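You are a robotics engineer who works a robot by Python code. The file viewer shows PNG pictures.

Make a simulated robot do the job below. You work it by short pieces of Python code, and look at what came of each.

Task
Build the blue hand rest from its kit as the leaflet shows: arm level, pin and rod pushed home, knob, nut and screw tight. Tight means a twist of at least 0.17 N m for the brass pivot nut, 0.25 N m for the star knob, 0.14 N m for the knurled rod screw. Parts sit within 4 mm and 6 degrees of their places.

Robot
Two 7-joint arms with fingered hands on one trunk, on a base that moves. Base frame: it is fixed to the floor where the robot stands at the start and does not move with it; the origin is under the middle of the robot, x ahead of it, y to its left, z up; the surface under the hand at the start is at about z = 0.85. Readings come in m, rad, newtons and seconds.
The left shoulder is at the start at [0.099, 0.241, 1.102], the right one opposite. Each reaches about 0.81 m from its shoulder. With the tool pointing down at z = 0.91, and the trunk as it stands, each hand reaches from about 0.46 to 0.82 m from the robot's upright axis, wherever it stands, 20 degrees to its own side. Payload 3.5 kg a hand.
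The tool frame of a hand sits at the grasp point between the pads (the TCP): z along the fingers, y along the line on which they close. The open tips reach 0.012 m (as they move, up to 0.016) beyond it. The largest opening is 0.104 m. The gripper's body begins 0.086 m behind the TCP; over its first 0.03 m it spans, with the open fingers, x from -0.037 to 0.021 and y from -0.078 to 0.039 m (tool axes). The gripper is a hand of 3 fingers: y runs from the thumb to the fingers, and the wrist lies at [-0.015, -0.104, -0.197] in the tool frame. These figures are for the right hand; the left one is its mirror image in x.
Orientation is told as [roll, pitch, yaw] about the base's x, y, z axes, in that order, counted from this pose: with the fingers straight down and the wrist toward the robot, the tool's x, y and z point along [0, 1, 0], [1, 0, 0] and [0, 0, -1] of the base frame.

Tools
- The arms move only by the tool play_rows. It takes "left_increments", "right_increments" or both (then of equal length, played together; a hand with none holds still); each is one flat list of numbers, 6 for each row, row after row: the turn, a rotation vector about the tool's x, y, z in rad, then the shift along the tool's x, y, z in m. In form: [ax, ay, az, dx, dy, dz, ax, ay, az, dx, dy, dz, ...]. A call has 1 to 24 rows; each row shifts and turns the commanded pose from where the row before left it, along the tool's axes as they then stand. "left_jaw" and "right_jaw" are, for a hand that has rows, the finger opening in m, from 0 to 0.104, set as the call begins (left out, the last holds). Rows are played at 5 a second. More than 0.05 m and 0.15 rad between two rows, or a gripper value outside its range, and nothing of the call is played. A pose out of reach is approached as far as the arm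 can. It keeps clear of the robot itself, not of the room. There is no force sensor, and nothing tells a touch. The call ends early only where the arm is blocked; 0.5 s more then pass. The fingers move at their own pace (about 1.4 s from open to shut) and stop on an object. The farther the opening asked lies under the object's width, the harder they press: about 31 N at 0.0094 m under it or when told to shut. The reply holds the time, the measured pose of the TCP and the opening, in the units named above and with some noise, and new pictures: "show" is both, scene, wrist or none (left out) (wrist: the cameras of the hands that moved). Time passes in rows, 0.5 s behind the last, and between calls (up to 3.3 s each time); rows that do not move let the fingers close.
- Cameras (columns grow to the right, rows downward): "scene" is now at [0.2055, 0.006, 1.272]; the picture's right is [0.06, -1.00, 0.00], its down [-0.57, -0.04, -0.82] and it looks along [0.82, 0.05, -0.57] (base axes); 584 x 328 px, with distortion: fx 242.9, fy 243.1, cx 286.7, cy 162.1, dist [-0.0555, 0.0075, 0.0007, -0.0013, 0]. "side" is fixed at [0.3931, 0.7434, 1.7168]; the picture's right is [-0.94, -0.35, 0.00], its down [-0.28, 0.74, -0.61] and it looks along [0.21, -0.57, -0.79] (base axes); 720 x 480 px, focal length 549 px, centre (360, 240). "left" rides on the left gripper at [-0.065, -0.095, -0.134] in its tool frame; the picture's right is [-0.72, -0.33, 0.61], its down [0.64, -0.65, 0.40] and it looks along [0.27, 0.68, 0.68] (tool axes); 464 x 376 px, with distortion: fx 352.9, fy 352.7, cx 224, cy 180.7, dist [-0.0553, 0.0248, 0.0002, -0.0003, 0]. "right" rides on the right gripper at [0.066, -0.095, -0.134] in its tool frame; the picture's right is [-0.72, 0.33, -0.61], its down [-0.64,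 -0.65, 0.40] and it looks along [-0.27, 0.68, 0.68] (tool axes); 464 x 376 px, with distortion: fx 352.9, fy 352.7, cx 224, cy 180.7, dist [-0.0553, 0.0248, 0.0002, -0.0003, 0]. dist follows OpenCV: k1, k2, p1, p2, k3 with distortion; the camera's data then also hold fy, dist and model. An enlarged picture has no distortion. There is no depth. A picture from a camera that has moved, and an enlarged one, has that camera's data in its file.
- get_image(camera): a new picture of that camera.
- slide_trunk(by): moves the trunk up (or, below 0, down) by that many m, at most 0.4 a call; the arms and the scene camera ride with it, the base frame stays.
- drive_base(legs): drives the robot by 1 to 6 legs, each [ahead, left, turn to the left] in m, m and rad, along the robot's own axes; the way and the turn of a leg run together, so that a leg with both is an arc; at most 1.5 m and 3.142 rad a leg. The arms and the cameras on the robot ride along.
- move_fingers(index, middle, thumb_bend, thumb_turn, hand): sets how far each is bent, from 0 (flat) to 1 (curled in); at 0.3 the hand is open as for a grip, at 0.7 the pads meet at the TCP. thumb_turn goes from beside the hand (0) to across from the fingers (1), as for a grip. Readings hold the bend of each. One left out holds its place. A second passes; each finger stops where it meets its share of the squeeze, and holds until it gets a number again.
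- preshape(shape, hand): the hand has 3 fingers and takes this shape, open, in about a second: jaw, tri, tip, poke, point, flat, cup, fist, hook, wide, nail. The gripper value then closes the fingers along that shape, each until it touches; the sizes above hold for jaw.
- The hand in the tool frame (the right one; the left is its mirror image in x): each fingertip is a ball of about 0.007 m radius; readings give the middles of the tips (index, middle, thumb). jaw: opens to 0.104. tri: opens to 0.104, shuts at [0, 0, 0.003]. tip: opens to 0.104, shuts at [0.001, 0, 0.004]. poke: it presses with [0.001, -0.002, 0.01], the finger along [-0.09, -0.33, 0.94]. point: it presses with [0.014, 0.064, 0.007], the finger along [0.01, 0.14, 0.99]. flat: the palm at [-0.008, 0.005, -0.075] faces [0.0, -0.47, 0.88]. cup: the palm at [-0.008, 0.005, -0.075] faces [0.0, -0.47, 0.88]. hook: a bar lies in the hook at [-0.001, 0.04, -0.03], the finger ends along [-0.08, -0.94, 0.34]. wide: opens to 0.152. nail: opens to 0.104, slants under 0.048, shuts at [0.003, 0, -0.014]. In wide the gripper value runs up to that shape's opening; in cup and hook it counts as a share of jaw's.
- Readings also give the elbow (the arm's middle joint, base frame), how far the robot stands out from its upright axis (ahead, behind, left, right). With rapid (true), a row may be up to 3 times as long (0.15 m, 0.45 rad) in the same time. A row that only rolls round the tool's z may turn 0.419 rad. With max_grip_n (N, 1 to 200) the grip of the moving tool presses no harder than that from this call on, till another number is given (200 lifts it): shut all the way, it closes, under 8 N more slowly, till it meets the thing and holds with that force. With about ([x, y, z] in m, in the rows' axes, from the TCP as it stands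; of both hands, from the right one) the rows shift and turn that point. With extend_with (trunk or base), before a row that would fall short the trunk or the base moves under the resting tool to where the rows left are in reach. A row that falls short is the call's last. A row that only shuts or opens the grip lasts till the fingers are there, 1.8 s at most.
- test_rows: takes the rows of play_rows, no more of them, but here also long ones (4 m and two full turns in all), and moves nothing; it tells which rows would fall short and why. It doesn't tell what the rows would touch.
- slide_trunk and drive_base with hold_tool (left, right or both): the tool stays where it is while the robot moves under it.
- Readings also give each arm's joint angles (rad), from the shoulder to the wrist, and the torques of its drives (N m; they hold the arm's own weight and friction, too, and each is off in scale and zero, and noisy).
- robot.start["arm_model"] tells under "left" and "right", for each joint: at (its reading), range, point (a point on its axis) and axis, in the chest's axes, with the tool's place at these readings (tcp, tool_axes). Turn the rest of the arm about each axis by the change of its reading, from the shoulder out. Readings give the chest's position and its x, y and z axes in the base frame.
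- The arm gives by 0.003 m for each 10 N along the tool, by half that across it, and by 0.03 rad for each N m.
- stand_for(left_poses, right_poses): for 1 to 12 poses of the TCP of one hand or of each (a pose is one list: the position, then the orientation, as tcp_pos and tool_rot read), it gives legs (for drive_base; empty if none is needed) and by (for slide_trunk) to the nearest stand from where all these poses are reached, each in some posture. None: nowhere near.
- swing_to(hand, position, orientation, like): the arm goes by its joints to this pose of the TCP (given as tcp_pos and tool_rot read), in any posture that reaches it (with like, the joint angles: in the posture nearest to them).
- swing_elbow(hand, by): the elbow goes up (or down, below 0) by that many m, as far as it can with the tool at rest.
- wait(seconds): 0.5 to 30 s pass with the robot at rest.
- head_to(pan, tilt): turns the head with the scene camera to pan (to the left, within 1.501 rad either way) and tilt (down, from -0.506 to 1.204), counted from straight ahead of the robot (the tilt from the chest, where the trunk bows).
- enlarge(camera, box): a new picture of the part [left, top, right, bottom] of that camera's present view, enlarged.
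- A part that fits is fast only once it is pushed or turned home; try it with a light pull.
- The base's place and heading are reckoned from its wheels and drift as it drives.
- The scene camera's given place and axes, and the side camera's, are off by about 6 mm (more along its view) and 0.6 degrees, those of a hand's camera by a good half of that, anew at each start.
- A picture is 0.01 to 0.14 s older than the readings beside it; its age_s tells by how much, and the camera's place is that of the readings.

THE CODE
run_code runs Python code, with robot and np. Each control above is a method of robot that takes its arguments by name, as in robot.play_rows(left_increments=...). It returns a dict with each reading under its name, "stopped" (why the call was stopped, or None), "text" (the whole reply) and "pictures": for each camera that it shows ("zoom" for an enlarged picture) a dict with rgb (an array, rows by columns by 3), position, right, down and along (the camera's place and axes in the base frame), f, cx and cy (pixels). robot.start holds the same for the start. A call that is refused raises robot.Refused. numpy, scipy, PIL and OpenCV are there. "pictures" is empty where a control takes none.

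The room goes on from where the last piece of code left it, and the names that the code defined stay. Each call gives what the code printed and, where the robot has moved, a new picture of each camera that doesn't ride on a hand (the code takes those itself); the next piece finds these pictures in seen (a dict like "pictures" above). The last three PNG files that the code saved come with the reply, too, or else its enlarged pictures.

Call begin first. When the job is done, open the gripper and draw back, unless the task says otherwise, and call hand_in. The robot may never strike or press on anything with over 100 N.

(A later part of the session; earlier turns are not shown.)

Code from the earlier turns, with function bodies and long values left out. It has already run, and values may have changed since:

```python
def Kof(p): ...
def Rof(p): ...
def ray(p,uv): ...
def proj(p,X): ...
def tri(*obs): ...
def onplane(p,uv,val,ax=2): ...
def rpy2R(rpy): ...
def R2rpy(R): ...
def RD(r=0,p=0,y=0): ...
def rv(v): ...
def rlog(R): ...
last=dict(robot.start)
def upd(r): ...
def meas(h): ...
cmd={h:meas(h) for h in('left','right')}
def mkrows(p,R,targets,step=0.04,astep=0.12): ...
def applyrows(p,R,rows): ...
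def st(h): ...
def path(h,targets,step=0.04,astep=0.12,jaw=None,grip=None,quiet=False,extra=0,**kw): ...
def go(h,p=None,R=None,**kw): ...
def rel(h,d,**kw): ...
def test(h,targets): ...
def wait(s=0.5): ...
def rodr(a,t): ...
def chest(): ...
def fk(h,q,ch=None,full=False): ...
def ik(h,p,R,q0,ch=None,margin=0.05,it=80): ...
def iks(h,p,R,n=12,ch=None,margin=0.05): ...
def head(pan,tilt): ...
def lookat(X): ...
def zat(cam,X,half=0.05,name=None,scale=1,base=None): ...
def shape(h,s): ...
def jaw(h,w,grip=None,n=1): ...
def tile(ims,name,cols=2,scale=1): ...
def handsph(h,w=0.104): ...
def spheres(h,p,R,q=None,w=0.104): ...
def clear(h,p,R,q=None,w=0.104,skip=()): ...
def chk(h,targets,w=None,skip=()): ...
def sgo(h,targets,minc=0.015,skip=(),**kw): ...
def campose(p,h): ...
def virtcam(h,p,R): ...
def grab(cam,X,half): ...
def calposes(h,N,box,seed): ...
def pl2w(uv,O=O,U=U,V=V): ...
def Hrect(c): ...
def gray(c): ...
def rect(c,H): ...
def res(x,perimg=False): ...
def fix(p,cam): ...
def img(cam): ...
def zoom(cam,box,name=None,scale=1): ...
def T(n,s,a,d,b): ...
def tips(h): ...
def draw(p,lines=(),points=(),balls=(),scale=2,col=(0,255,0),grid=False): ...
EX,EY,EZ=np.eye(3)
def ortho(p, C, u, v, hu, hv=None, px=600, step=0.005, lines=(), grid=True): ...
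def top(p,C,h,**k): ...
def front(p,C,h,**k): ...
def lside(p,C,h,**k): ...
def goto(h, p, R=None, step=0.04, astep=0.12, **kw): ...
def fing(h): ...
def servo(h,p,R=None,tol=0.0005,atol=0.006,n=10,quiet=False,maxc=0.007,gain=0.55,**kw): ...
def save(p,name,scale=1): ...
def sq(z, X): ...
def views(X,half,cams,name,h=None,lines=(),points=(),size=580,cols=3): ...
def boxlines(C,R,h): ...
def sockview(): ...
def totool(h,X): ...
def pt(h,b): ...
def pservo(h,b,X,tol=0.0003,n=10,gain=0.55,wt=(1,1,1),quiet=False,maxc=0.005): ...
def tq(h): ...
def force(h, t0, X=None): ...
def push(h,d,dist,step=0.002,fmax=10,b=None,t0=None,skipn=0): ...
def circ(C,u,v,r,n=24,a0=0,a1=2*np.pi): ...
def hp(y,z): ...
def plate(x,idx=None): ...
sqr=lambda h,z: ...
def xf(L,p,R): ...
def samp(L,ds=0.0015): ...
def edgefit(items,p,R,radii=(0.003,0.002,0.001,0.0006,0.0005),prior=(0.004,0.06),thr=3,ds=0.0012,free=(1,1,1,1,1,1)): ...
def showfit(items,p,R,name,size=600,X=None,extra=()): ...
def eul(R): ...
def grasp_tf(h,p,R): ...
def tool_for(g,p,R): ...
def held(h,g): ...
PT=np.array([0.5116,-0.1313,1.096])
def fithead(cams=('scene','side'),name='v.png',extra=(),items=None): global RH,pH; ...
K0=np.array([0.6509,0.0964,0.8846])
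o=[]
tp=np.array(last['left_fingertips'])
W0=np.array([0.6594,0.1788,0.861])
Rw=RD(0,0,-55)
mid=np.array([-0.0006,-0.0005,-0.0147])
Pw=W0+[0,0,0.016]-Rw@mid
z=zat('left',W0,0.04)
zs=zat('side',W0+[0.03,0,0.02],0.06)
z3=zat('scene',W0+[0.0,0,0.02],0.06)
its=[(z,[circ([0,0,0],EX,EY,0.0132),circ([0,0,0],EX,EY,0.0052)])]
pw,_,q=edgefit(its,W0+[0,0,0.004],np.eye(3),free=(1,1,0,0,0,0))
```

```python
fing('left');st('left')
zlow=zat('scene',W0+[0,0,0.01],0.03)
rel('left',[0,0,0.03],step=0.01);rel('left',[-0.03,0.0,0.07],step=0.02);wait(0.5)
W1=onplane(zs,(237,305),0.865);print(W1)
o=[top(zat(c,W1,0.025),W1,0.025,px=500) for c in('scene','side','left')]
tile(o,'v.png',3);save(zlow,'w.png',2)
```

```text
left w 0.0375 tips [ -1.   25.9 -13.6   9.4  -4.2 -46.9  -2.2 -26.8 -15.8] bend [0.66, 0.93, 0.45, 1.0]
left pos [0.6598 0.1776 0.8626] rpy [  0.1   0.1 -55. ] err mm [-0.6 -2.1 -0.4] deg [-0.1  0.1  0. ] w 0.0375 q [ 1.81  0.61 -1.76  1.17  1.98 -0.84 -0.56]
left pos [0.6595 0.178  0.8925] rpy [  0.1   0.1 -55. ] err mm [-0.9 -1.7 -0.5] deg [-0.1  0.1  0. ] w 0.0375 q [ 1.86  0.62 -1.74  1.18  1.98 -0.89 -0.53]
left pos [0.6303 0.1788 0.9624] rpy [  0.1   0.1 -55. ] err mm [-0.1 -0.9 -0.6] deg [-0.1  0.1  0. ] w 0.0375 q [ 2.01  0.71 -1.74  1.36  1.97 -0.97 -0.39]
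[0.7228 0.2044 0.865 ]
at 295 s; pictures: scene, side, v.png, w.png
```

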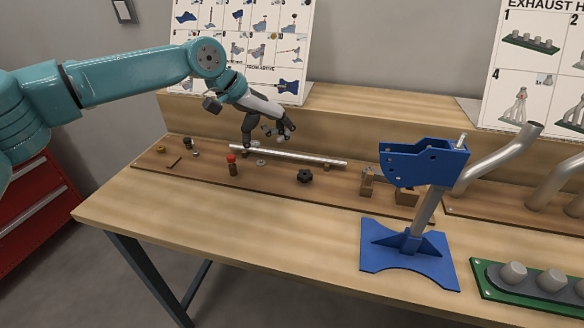

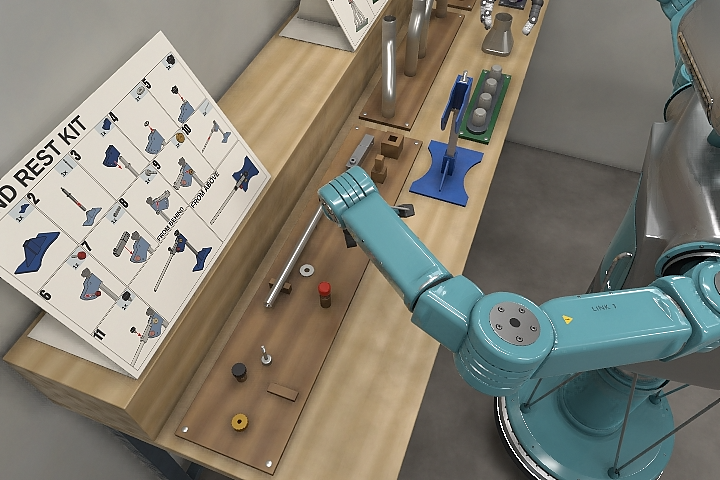

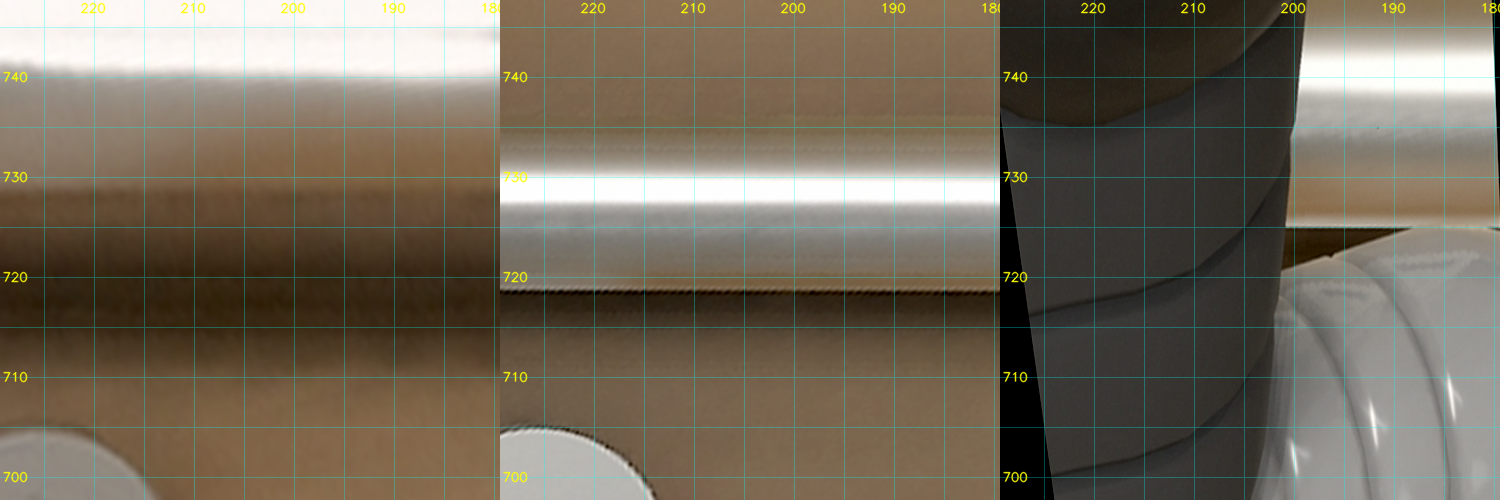

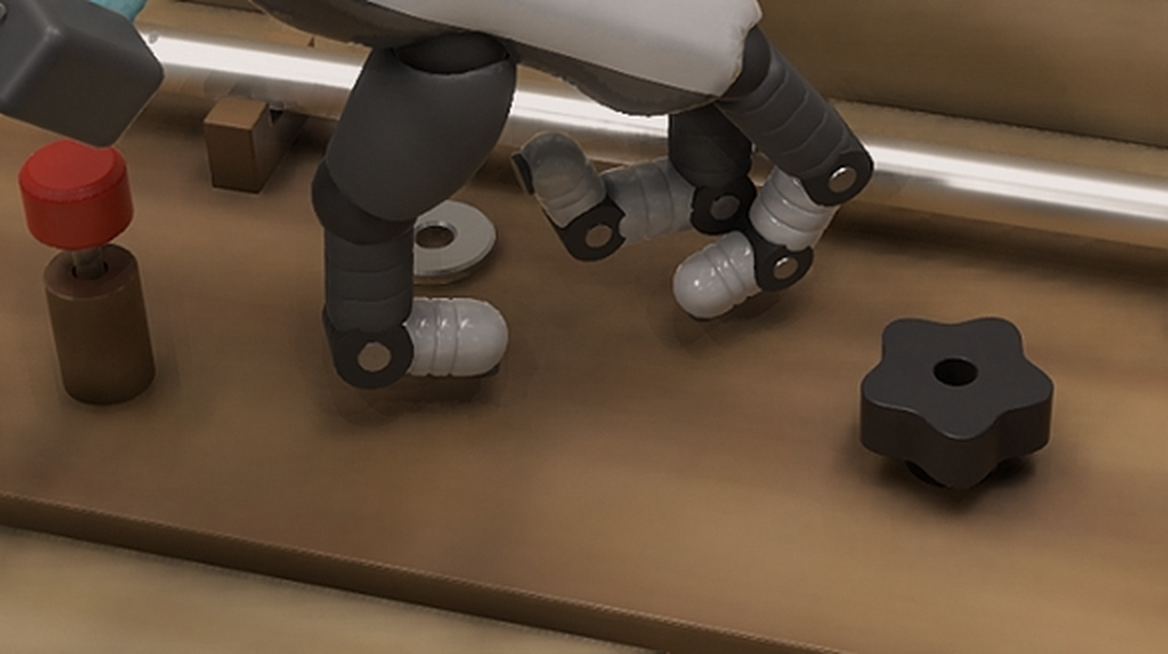

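```python
sgo('left',[(np.array([0.60,0.27,1.02]),RD(0,0,-10))])
WL=[circ([0,0,0],EX,EY,0.0132),circ([0,0,0],EX,EY,0.0052)]
W1=np.array([0.6915,0.2255,0.865])
for k in range(2):
    wait(3)
    its=[(zat(c,W1,0.025),WL) for c in('scene','left')]
    pw,Rq,q=edgefit(its,W1,np.eye(3),free=(1,1,1,1,1,0));print(pw,eul(Rq),q)
its.append((zat('side',W1,0.025),WL))
showfit(its,pw,Rq,'v.png')
```

```text
left pos [0.5985 0.268  1.0195] rpy [-0.1 -0.1 -9.7] err mm [-1.5 -2.  -0.5] deg [-0.1 -0.   0.3] w 0.0375 q [ 2.39  0.93 -1.99  1.73  1.54 -1.05  0.65]
[0.6918 0.2258 0.8638] [ 1.6  -4.22 -0.01] (121, 0.21)
[0.6917 0.2258 0.8639] [ 1.25 -4.31  0.01] (120, 0.2)
at 303 s; pictures: scene, side, v.png
```

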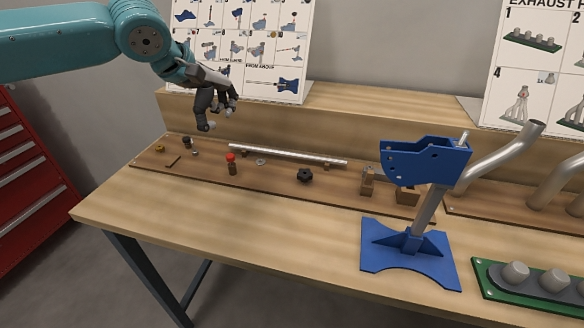

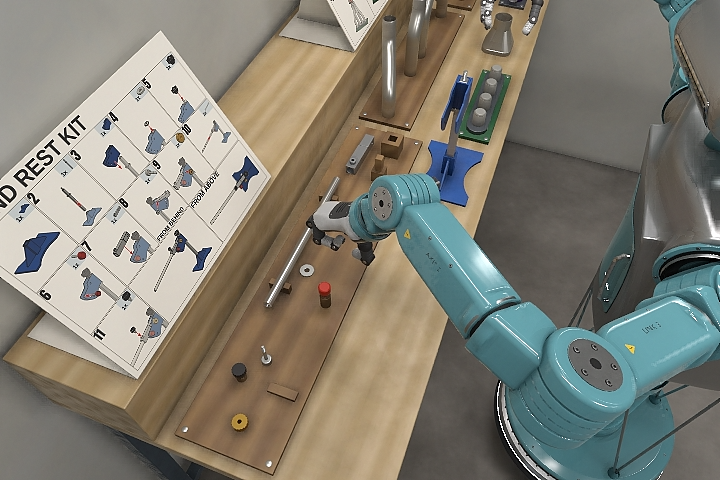

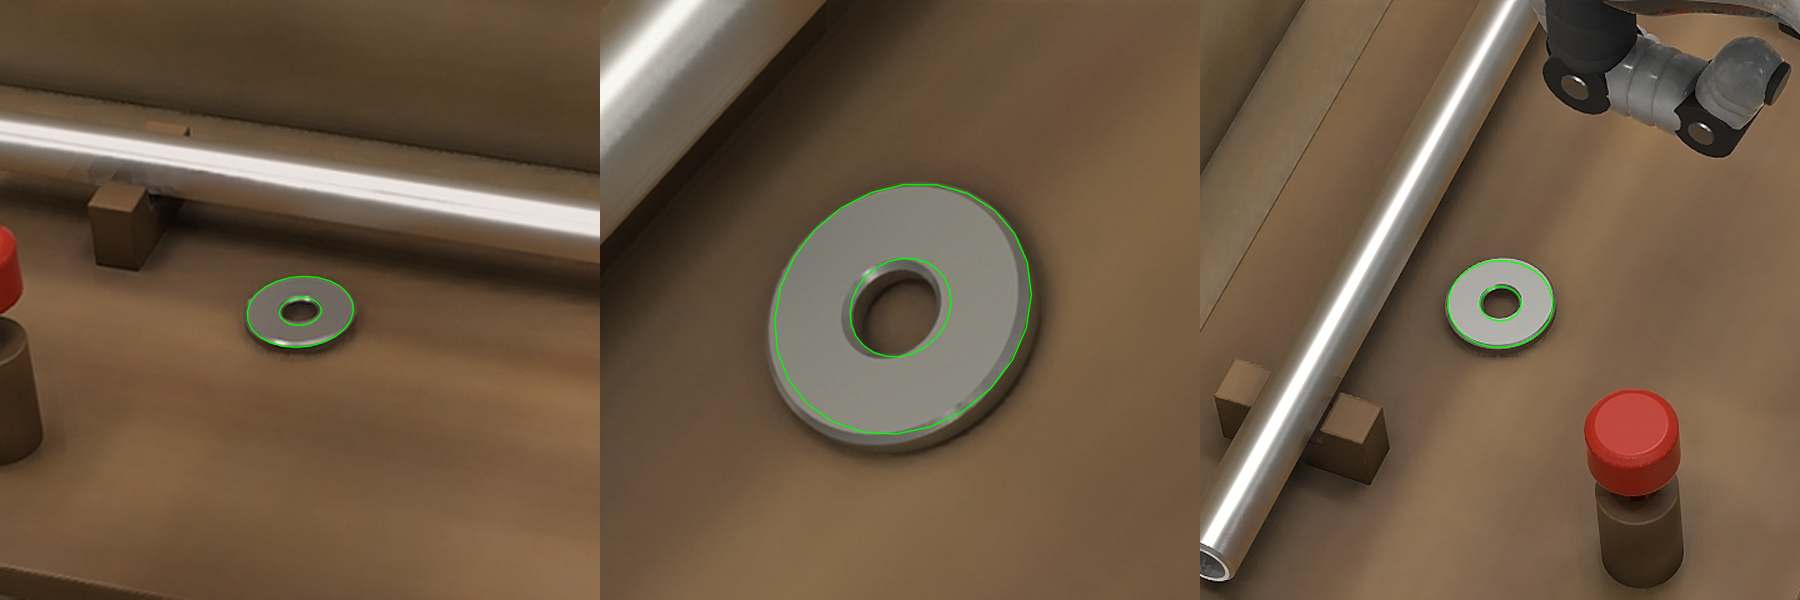

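```python
shape('left','poke');wait(0.5);fing('left')
W1=np.array([0.6917,0.2258,0.865]);Rk=RD(0,0,-65)
bk=np.array(last['left_fingertips'][0])
Pk=W1+[0,0,0.007]-Rk@bk
print(test('left',[(Pk+[0,0,0.05],Rk),(Pk,Rk),(Pk+[-0.05,-0.045,0],Rk)]))
go('left',Pk+[0,0,0.06],Rk)
ims=[]
for dz in(0.04,0.025,0.015,0.008):
    go('left',Pk+[0,0,dz],Rk,step=0.008,quiet=True);ims.append(sq(zat('scene',W1+[0,0,0.015],0.03),W1))
servo('left',Pk+[0,0,0.008],Rk)
ims.append(sq(zat('left',W1,0.04),W1))
tile(ims,'v.png',5)
```

```text
left w 0.0003 tips [ -2.2  -0.5   2.3   9.1  -2.6 -46.4  -5.9  -3.7 -40.3] bend [0.71, 0.93, 1.0, 1.0]
every row is in reach
left fingertips at the last pose, as now bent (base frame): [[0.641, 0.179, 0.871], [0.65, 0.186, 0.921], [0.636, 0.18, 0.915]]
left pos [0.6929 0.2248 0.9343] rpy [ -0.1  -0.5 -65.1] err mm [-1.  -1.5  0. ] deg [-0.5 -0.1 -0.1] w 0.0003 q [ 1.86  0.45 -1.61  0.62  2.17 -1.25 -1.04]
left at [0.6932 0.2253 0.8829] off mm [-0.71 -0.98  0.6 ] deg [ 0.18  0.02 -0.09] cmd off [1.1 1.4 0.7] n 9
at 315 s; pictures: scene, side, v.png
```

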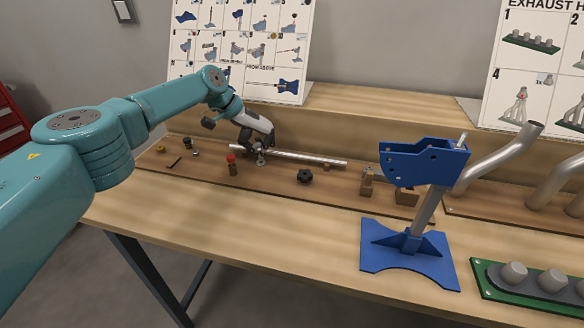

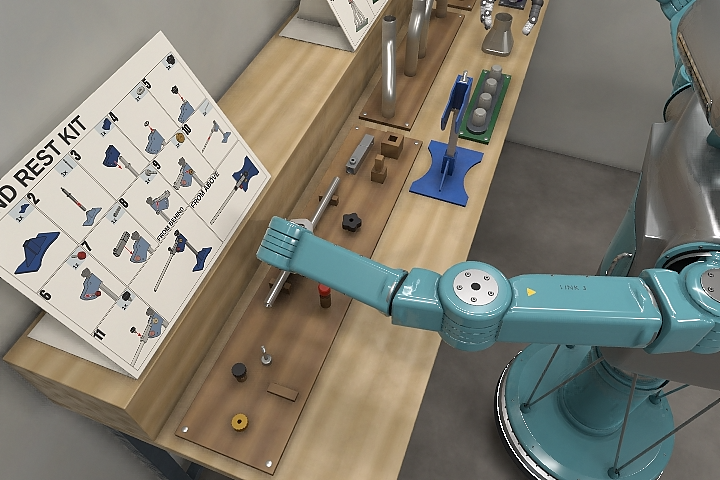

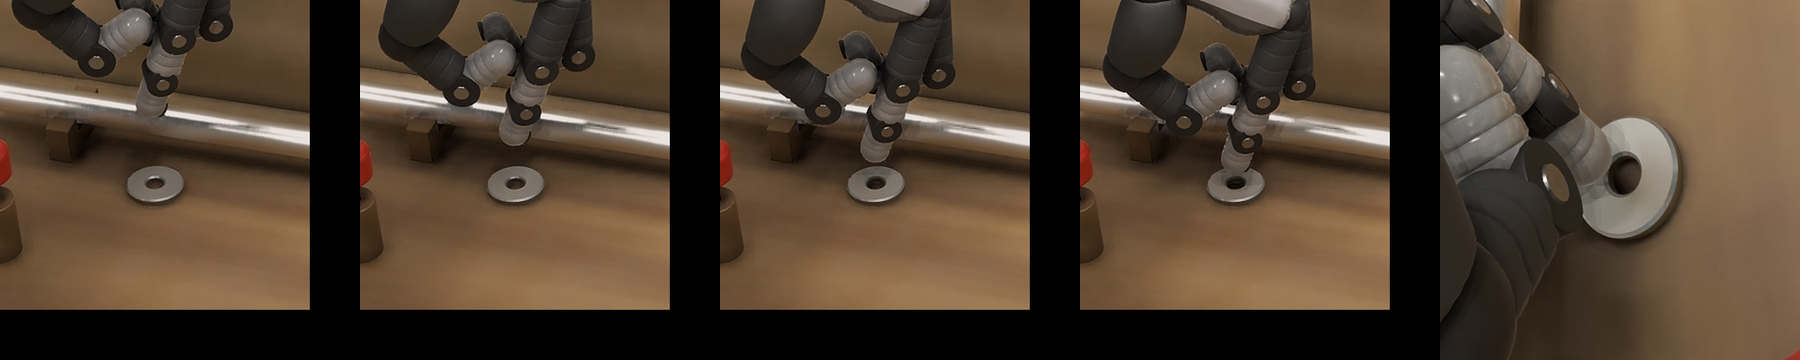

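```python
t0=push('left',[0,0,-1],0.013,0.001,fmax=2.0,b=bk)
ims=[sq(zat('scene',W1+[0,0,0.015],0.03),W1)]
for k in range(3):
    rel('left',[-0.015,-0.013,0],step=0.003,quiet=True);print(pt('left',bk),force('left',t0).round(1));X=pt('left',bk);ims.append(sq(zat('scene',X,0.03),X))
rel('left',[0,0,0.015],step=0.003);ims.append(sq(zat('scene',X,0.03),X))
tile(ims,'v.png',5)
```

```text
1.0 [692.4 225.6 878.7] lag [-0.4 -1.6 -1. ] F [ 0.2 -0.  -0.2]
2.0 [691.9 226.1 877.7] lag [-0.9 -1.1 -1. ] F [-0.2  0.2  0.3]
3.0 [692.9 226.1 877.7] lag [ 0.1 -1.1  0. ] F [-0.4  0.2  0.4]
4.0 [693.2 225.5 876.5] lag [ 0.4 -1.7 -0.2] F [-0.2  0.1  0.1]
5.0 [692.1 226.6 874.4] lag [-0.7 -0.6 -1.3] F [-0.4  0.4  0.6]
6.0 [692.1 226.6 874.5] lag [-0.7 -0.6 -0.2] F [ 0.2  0.2 -0. ]
7.0 [691.6 226.1 873.4] lag [-1.2 -1.1 -0.3] F [-0.2  0.3  0.7]
8.0 [691.4 225.8 873.5] lag [-1.4 -1.4  0.8] F [-0.3  0.3  0.1]
9.0 [690.  225.2 872.1] lag [-2.8 -2.   0.4] F [0.1 0.2 0.4]
10.0 [692.1 226.1 871.6] lag [-0.7 -1.1  0.9] F [0.2 0.3 2.1]
force limit
[0.6777 0.2113 0.8719] [0.5 0.5 3.2]
[0.6611 0.1995 0.8695] [-0.6  0.3 -0.2]
[0.6484 0.187  0.8699] [-0.7  0.2 -0.7]
left pos [0.6486 0.1874 0.8878] rpy [  0.    0.3 -65.3] err mm [-1.4 -1.3 -0.2] deg [ 0.1 -0.  -0.1] w 0.0003 q [ 1.82  0.62 -1.7   1.11  2.09 -1.   -0.81]
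at 327 s; pictures: scene, side, v.png
```

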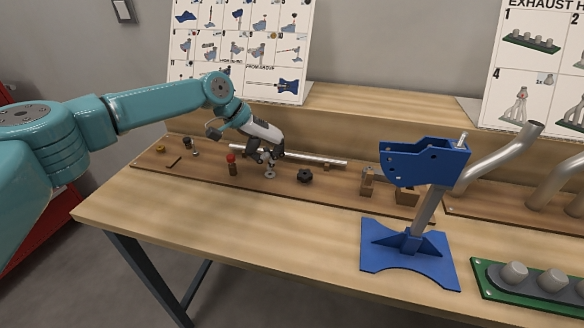

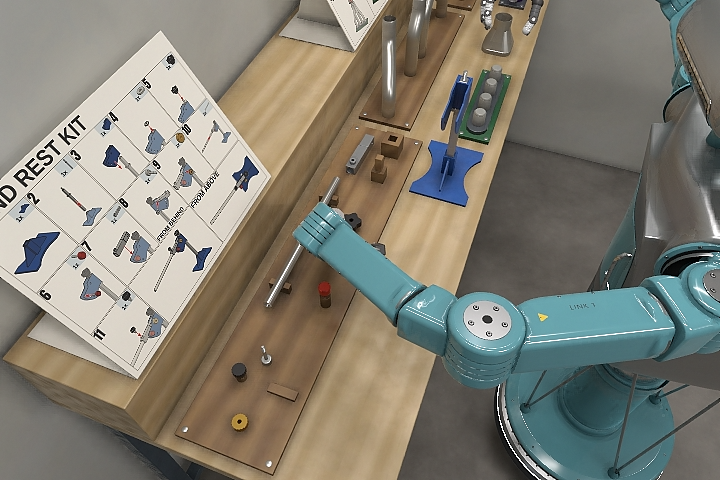

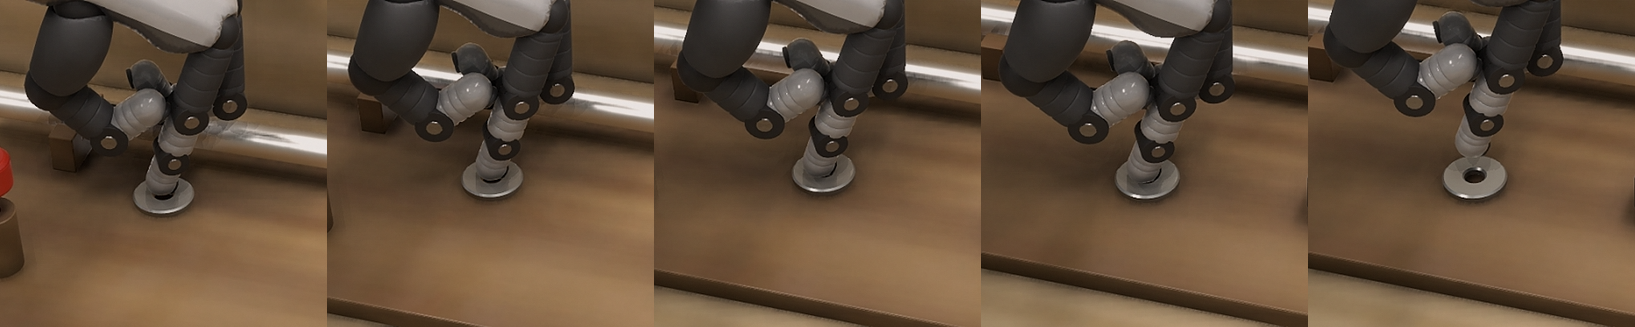

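```python
rel('left',[0,0,0.05],step=0.015,quiet=True)
shape('left','nail');jaw('left',0.040);wait(1);fing('left')
W1=np.array([0.649,0.187,0.865])
its=[(zat(c,W1,0.025),WL) for c in('scene',)]
pw,Rq,q=edgefit(its,W1,np.eye(3),radii=(0.005,0.003,0.002,0.001,0.0005),free=(1,1,0,0,0,0));print(pw,q)
W1=pw+[0.0005,-0.0005,-0.004]
Rw=RD(0,0,-40)
ims=[]
for dz in(0.05,0.035,0.025,0.019,0.015):
    go('left',W1+[0,0,dz]-Rw@mid,Rw,step=0.006,quiet=True,extra=1);ims.append(sq(zat('scene',W1+[0,0,0.015],0.03),W1))
tile(ims,'v.png',5);st('left')
z=zat('left',W1,0.04);save(draw(z,xf(WL,W1+[0,0,0.004],np.eye(3)),balls=[(t,0.007) for t in tips('left')]),'w.png')
```

```text
left w 0.0407 tips [ -2.   27.1 -14.2   8.9  -4.1 -46.8  -0.5 -27.1 -15.1] bend [0.64, 0.93, 0.44, 1.0]
[0.6489 0.1862 0.865 ] (50, 0.02)
left pos [0.6509 0.184  0.8611] rpy [ -0.2  -0.1 -40.3] err mm [ 0.7 -1.8 -0.2] deg [-0.2  0.1 -0.3] w 0.0407 q [ 1.96  0.67 -1.98  1.39  1.8  -0.65 -0.06]
at 336 s; pictures: scene, side, v.png, w.png
```

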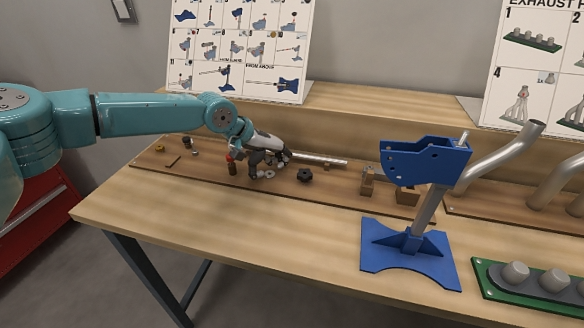

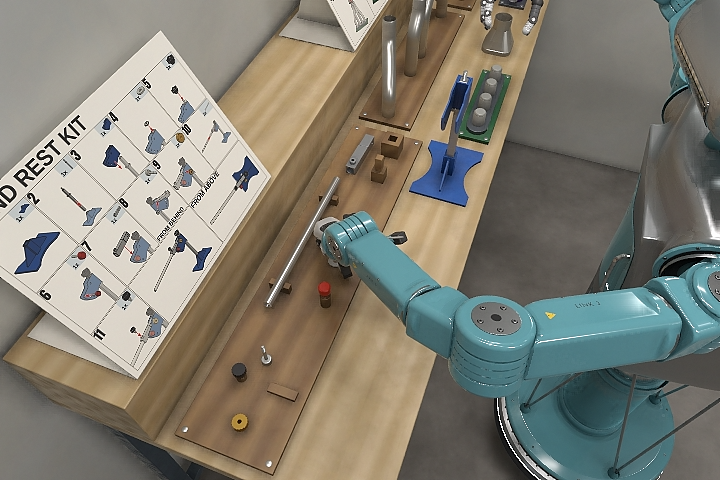

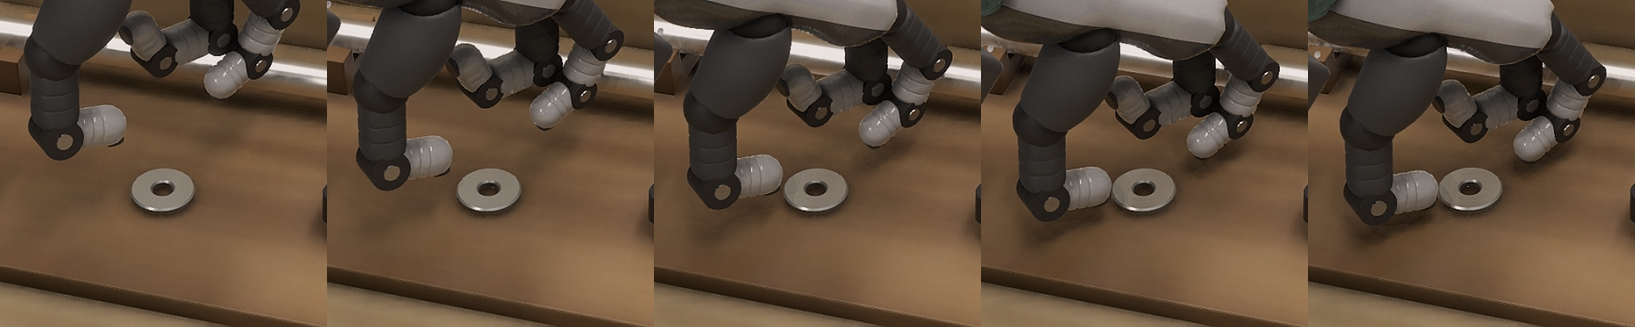

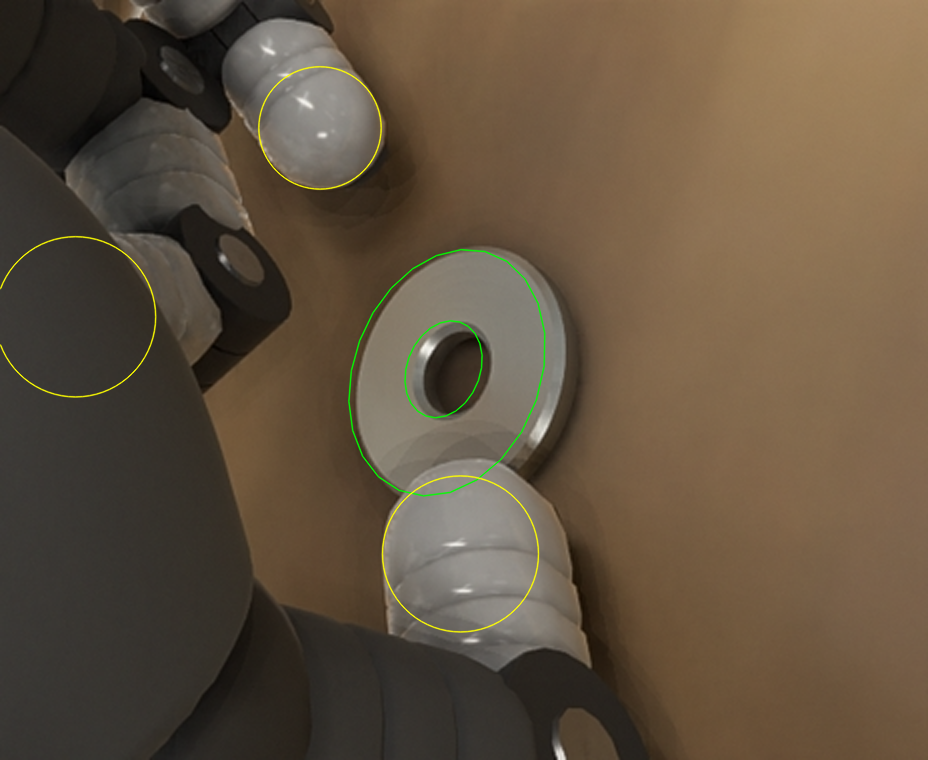

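```python
pw,_,q=edgefit([(z,WL)],W1+[0,0,0.004],np.eye(3),radii=(0.002,0.001,0.0005),free=(1,1,0,0,0,0));print(pw,q,totool('left',pw))
mid=np.array([-0.0014,0.0,-0.0147])
pservo('left',mid,[pw[0],pw[1],0.8745],tol=0.0005)
t0=push('left',[0,0,-1],0.010,0.001,fmax=1.8,b=mid)
save(zat('left',W1,0.04),'w.png',1.5)
jaw('left',0.0,grip=5);wait(0.5);fing('left')
ims=[sq(zat('scene',W1+[0,0,0.015],0.03),W1),sq(zat('left',W1,0.03),W1)]
rel('left',[0,0,0.024],step=0.008);fing('left')
ims+=[sq(zat('scene',W1+[0,0,0.025],0.03),W1),sq(zat('left',W1+[0,0,0.024],0.03),W1)]
tile(ims,'v.png',4,1.2)
```

```text
[0.6482 0.1856 0.865 ] (62, 0.03) [-0.0005 -0.0031 -0.0039]
point off mm [ 0.33 -0.49  0.61] n 9
1.0 [647.4 184.8 874.6] lag [-1.1 -2.1 -0.6] F [-0.8  0.7  0.8]
2.0 [647.6 184.6 873.9] lag [-0.9 -2.3 -0.3] F [-0.8  0.7  1.2]
3.0 [648.  185.1 872.5] lag [-0.5 -1.8 -0.7] F [-1.1  0.8  1.2]
4.0 [647.6 184.6 870.5] lag [-0.9 -2.3 -1.7] F [ 0.2  0.  -0.7]
5.0 [648.9 184.7 869.6] lag [ 0.4 -2.2 -1.6] F [ 0.6  0.  -0.6]
6.0 [647.5 185.5 869.2] lag [-1.  -1.4 -1. ] F [-0.9  0.4  0.9]
7.0 [647.7 184.9 867.8] lag [-0.8 -2.  -1.4] F [-0.6  0.4  0.6]
8.0 [647.8 184.8 867.5] lag [-0.6 -2.1 -0.7] F [-0.4  0.4  1.5]
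9.0 [646.6 184.5 867.6] lag [-1.8 -2.4  0.4] F [-0.7  0.1  3.3]
force limit
left w 0.0232 tips [ -2.8  18.1 -13.6   9.2  -3.2 -50.1  -2.8 -20.1 -15.9] bend [0.72, 0.94, 0.5, 1.0]
left pos [0.648  0.1851 0.8767] rpy [ -0.3   0.  -40.3] err mm [-1.3 -2.8  0.2] deg [-0.2  0.2 -0.3] w 0.0223 q [ 1.97  0.69 -1.95  1.4   1.79 -0.69 -0.06]
left w 0.0223 tips [ -1.5  18.4 -14.3   9.6  -3.8 -55.5  -2.1 -19.9 -15.2] bend [0.72, 0.99, 0.5, 1.0]
at 349 s; pictures: scene, side, w.png, v.png
```

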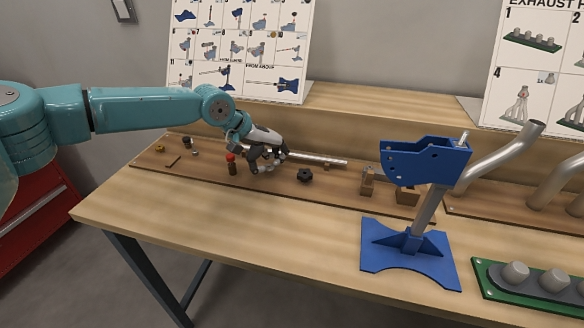

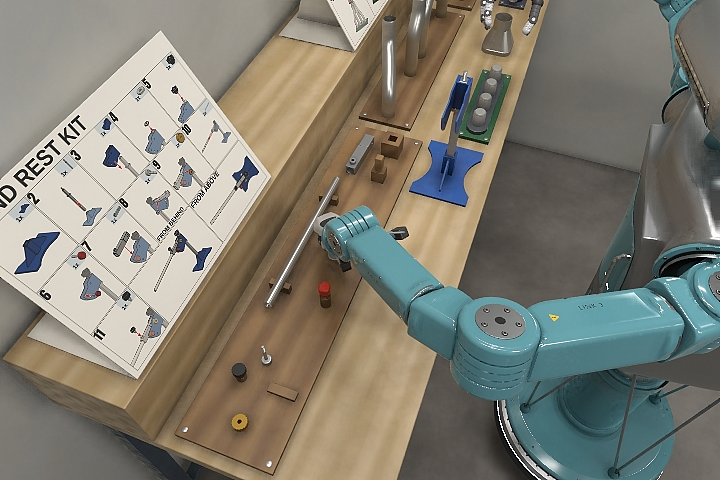

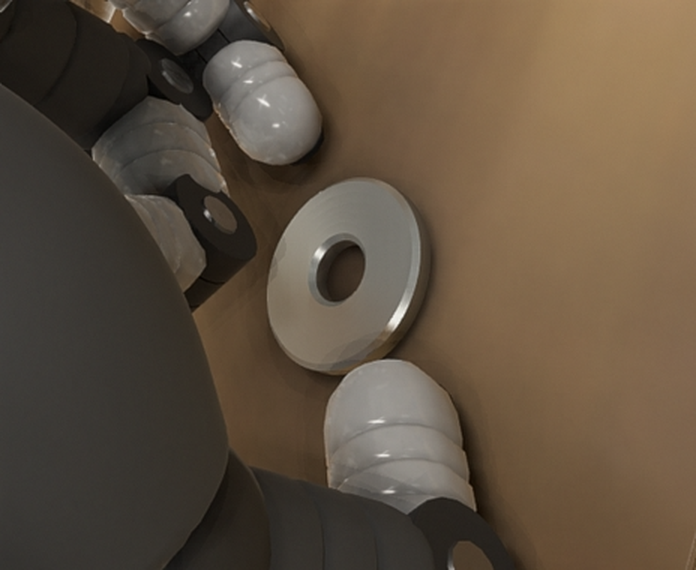

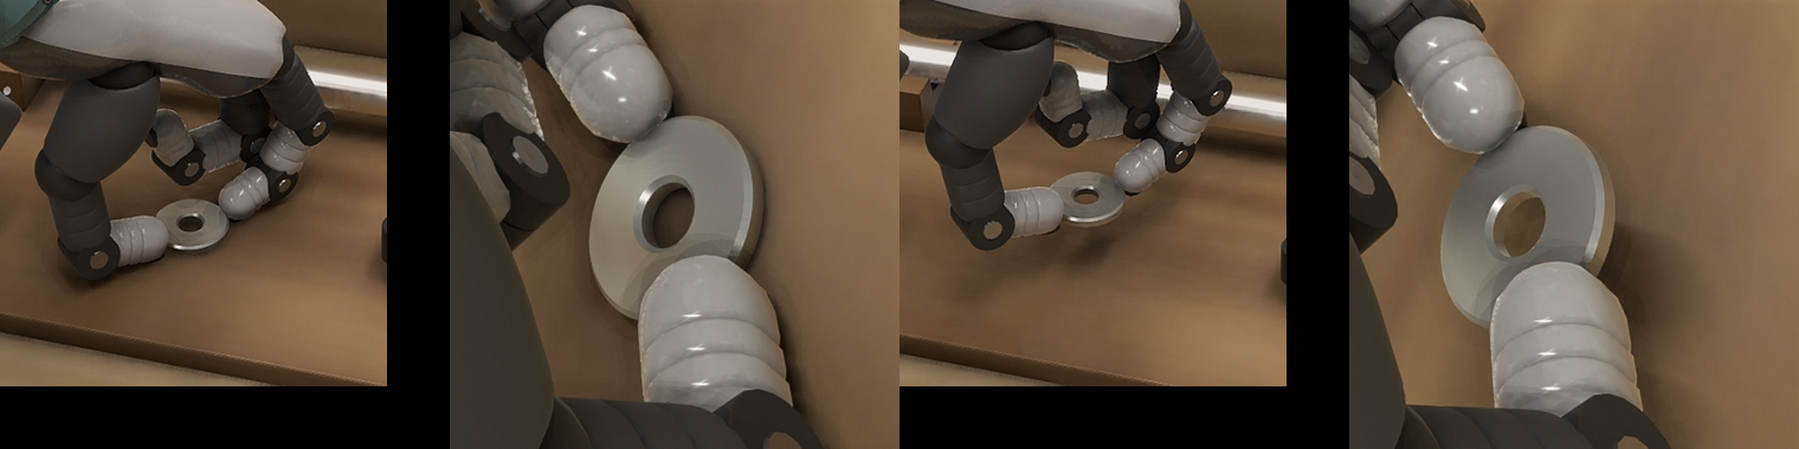

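```python
bw=np.array([-0.002,-0.0015,-0.012])
Rw2=RD(0,0,-25)
above=PT+[0,0,0.045]-Rw2@bw
sgo('left',[(cmd['left'][0]+[0,0,0.08],Rw),(np.array([0.58,0.08,1.15]),Rw2),(above+[0,0,0.02],Rw2),(above,Rw2)],step=0.02,minc=0.004)
fing('left');head(-0.2,0.35);wait(0.5)
p0=pt('left',bw)
its=[(zat(c,p0,0.025),WL) for c in('scene','left')]
pw,Rq,q=edgefit(its,p0,np.eye(3),radii=(0.003,0.002,0.001,0.0005),free=(1,1,1,1,1,0),prior=(0.003,0.1));print(pw,eul(Rq),q,totool('left',pw))
its.append((zat('side',p0,0.025),WL))
showfit(its,pw,Rq,'v.png',extra=[circ(PT+[0,0,0.0195],EX,EY,0.003)])
```

```text
NOT MOVED (-0.001, 'post', 0) True every row is in reach
left fingertips at the last pose, as now bent (base frame): [[0.529, -0.14, 1.143], [0.513, -0.121, 1.185], [0.494, -0.124, 1.144]]
left w 0.0223 tips [ -1.5  18.4 -14.3   9.6  -3.8 -55.5  -2.1 -19.9 -15.2] bend [0.72, 0.99, 0.5, 1.0]
[0.6486 0.187  0.8864] [ 2.73 -6.06  0.02] (102, 0.21) [ 0.0017 -0.0009 -0.0098]
at 351 s; pictures: scene, side, v.png
```

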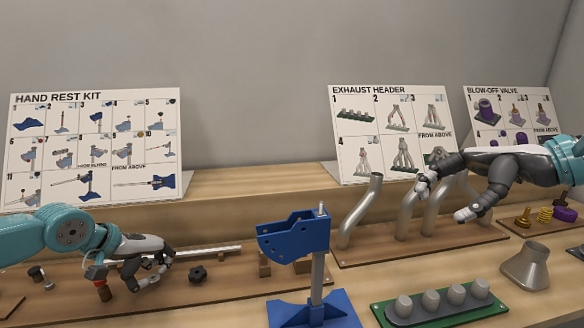

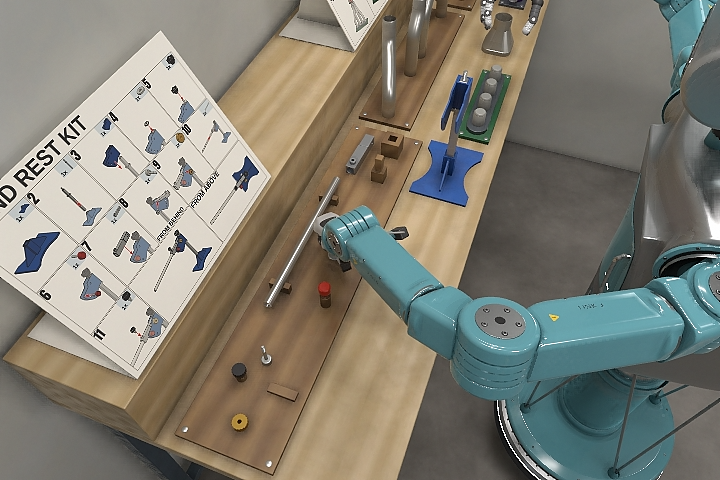

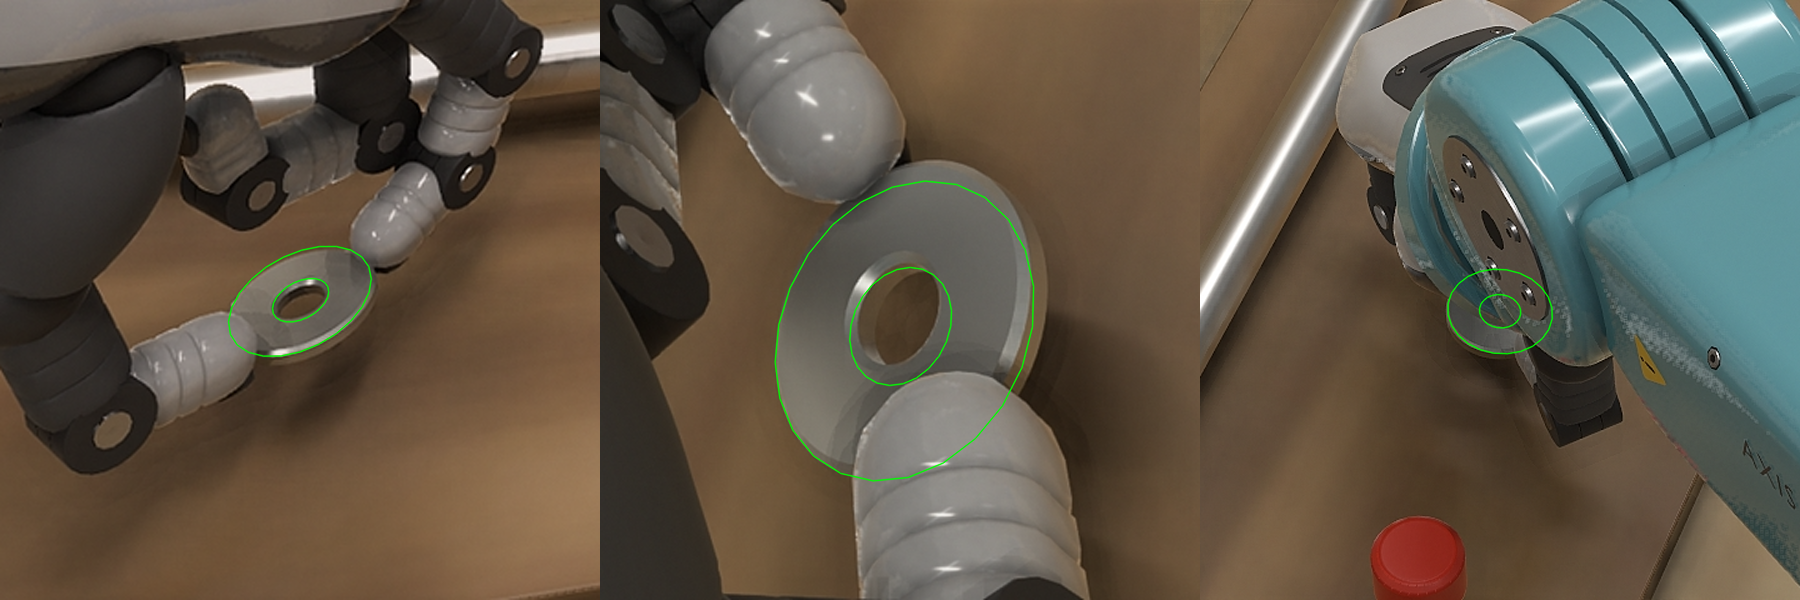

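```python
bw=np.array([0.0005,-0.0005,-0.0105])
above=PT+[0,0,0.06]-Rw2@bw
if sgo('left',[(cmd['left'][0]+[0,0,0.08],Rw),(np.array([0.58,0.08,1.16]),Rw2),(above,Rw2)],step=0.02,minc=0.004):
    go('left',above-[0,0,0.027],Rw2,step=0.008)
fing('left');wait(0.5)
p0=pt('left',bw)
its=[(zat(c,p0,0.025),WL) for c in('scene','left')]
pw,Rq,q=edgefit(its,p0,np.eye(3),radii=(0.003,0.002,0.001,0.0005),free=(1,1,1,1,1,0),prior=(0.003,0.1));print(pw,eul(Rq),q,totool('left',pw))
its.append((zat('side',p0,0.025),WL))
showfit(its,pw,Rq,'v.png',extra=[circ(PT+[0,0,0.0195],EX,EY,0.003)])
```

```text
left pos [ 0.5116 -0.1337  1.1454] rpy [ -0.1   0.  -25. ] err mm [-0.2 -1.7 -0.1] deg [-0.1  0.  -0. ] w 0.0221 q [ 2.54 -0.1  -1.72  1.19  1.85 -1.23  0.9 ]
left pos [ 0.5105 -0.1321  1.1195] rpy [ -0.2  -0.1 -25. ] err mm [-1.3 -0.1  1. ] deg [-0.2 -0.  -0. ] w 0.0221 q [ 2.44 -0.07 -1.64  1.28  1.69 -1.26  0.98]
left w 0.0221 tips [ -1.5  18.4 -14.3   8.3  -3.2 -57.9  -2.1 -19.9 -15.2] bend [0.72, 1.0, 0.5, 1.0]
[ 0.509  -0.1325  1.1302] [ 2.91 -4.12 -0.02] (71, 0.15) [-0.0011 -0.0013 -0.011 ]
at 359 s; pictures: scene, side, v.png
```

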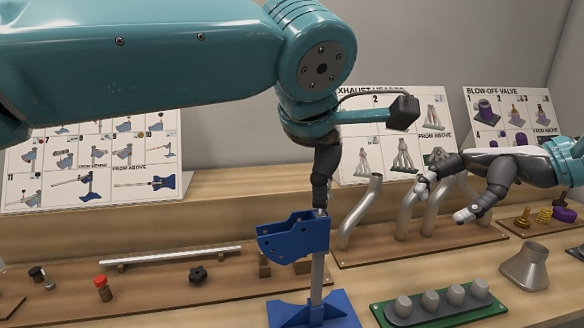

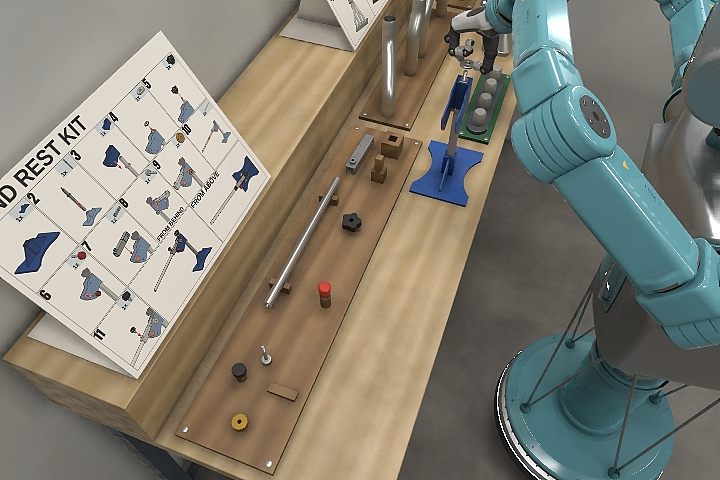

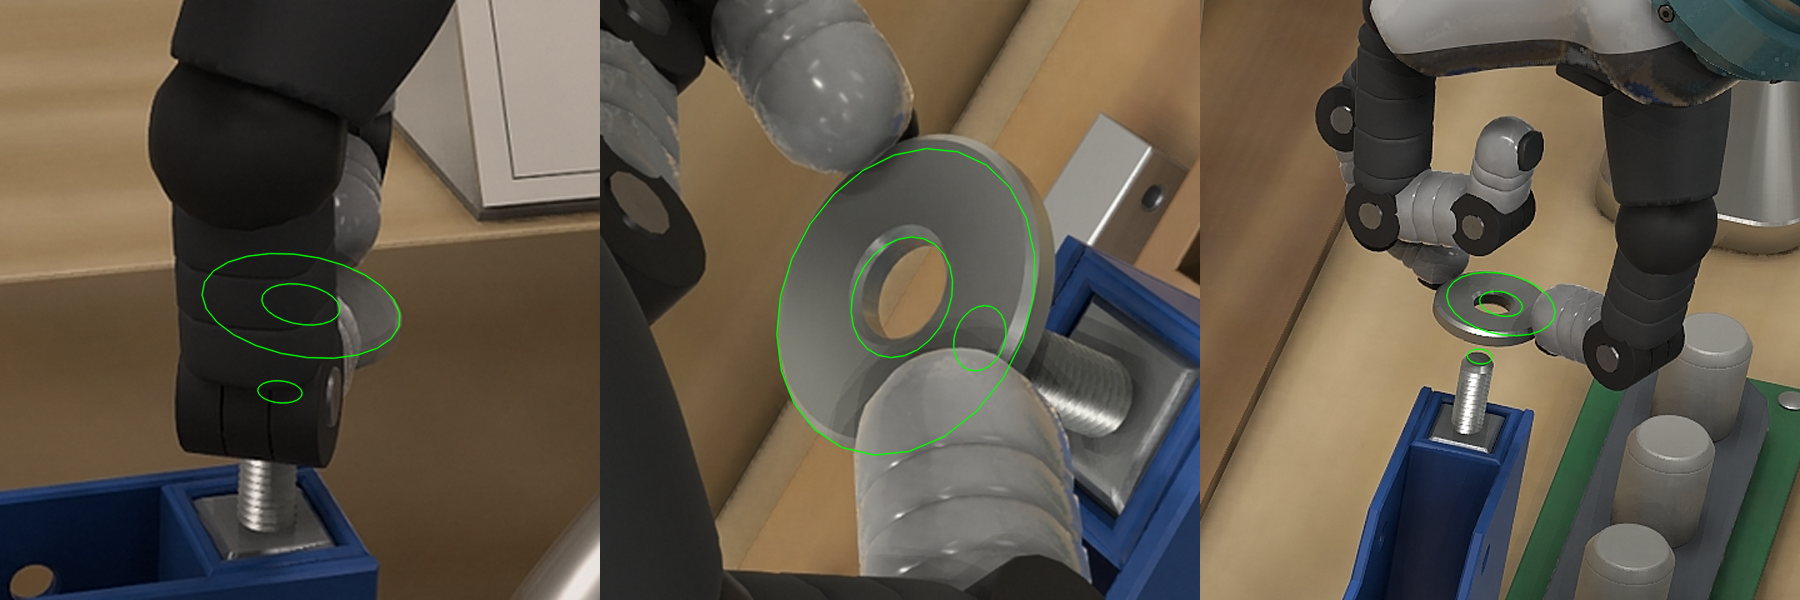

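```python
def tilepx(z,X,u,size=600):
    zz=sq(z,X);s=size/z['rgb'].shape[0];return zz,(np.array(u,float)+.5)/s-.5
X,e=tri(tilepx(its[1][0],pw,(300,287)),tilepx(its[2][0],pw,(296,301)));print(X,e)
best=None
for a in(-10,0,10,20):
    R_=rv(np.radians(a)*Rw2[:,1])
    p_,R_,q=edgefit(its[1:],X,R_,radii=(0.001,0.0007,0.0005,0.0004),free=(1,1,1,1,1,0),prior=(0.003,0.2));print(a,p_,eul(R_),q)
    if best is None or q[1]<best[2][1]: best=(p_,R_,q)
pw,Rq,q=best
showfit(its,pw,Rq,'v.png',extra=[circ(PT+[0,0,0.0195],EX,EY,0.003)])
```

```text
[ 0.5101 -0.1331  1.13  ] [0.0002, 0.0002]
-10 [ 0.5106 -0.1332  1.1296] [ 1.6  -1.2  -0.06] (103, 0.09)
0 [ 0.5105 -0.1331  1.1299] [ 2.75 -0.76 -0.  ] (115, 0.12)
10 [ 0.5106 -0.1331  1.1298] [ 2.76 -0.69 -0.05] (115, 0.12)
20 [ 0.5108 -0.1333  1.1292] [10.4  -4.61 -0.1 ] (67, 0.16)
at 359 s; pictures: v.png
```

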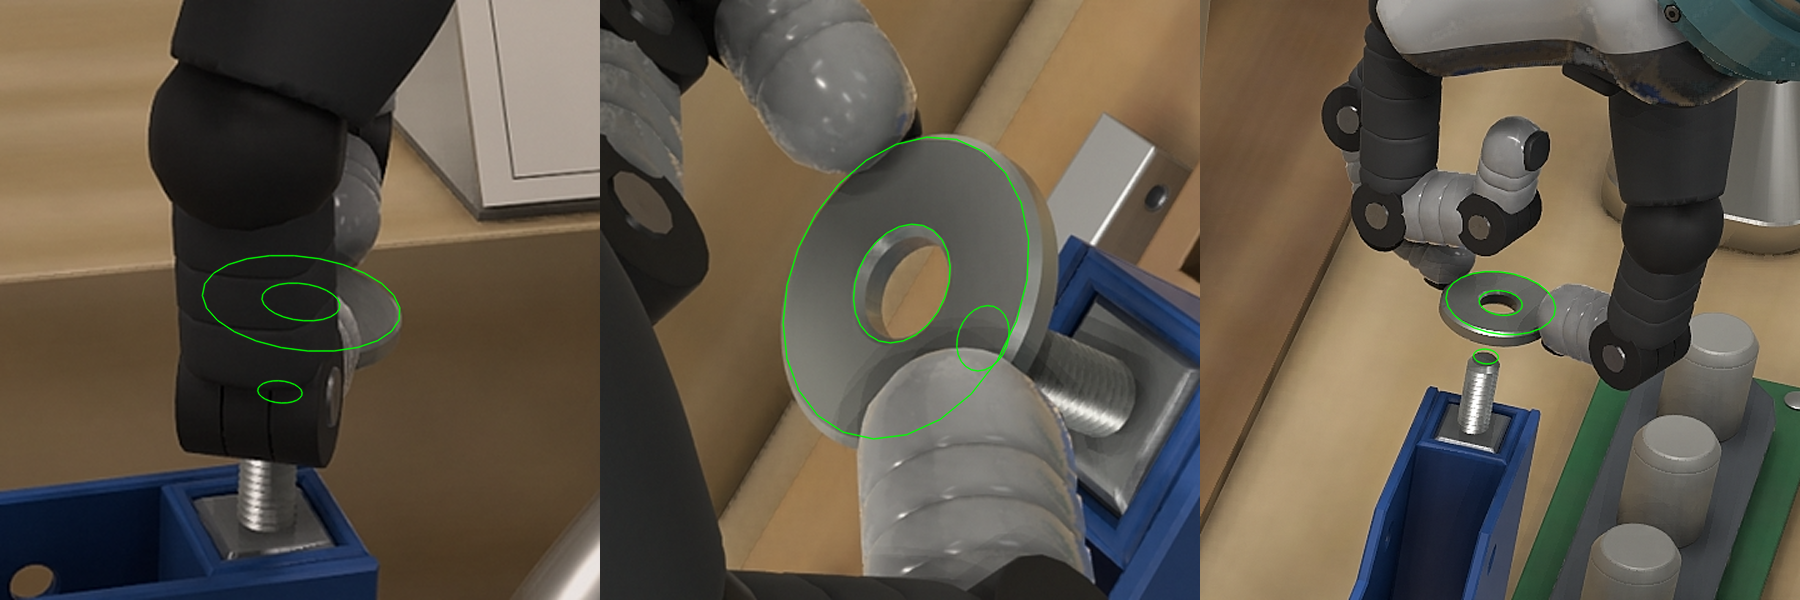

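```python
def cylsil(a,b,r,z):
    a=np.array(a,float);b=np.array(b,float);ax=(b-a)/np.linalg.norm(b-a);v=z['position']-a;v=v-ax*(v@ax);d=np.linalg.norm(v);v/=d;n=np.cross(ax,v)
    c=r/d;s=np.sqrt(1-c*c)
    return [np.array([a+r*(c*v+k*s*n),b+r*(c*v+k*s*n)]) for k in(-1,1)]
def STUD(p,R,z): return [(l-p)@R for l in cylsil(p+R@[0,0,0.001],p+R@[0,0,0.018],0.0039,z)]
its2=[(z,STUD) for z,_ in its]
ps,_,q=edgefit(its2,PT,np.eye(3),radii=(0.0015,0.001,0.0005),free=(1,1,0,0,0,0));print(ps,q)
bw=totool('left',pw)
pservo('left',bw,[ps[0],ps[1],1.1225],tol=0.0004)
p0=pt('left',bw)
its=[(zat(c,p0,0.025),WL) for c in('left','side')]
pw,Rq,q=edgefit(its,p0,Rq,radii=(0.001,0.0007,0.0005),free=(1,1,1,1,1,0),prior=(0.003,0.1));print(p0,pw,eul(Rq),q)
showfit(its,pw,Rq,'v.png',extra=[circ(ps+[0,0,0.0195],EX,EY,0.003),circ(ps+[0,0,0.0],EX,EY,0.004)])
```

```text
[ 0.5119 -0.132   1.096 ] (54, 0.09)
point off mm [-1.02  0.43  0.94] n 9
[ 0.5108 -0.1316  1.1234] [ 0.5115 -0.1315  1.1229] [ 2.74 -0.37 -0.09] (86, 0.07)
at 365 s; pictures: scene, side, v.png
```

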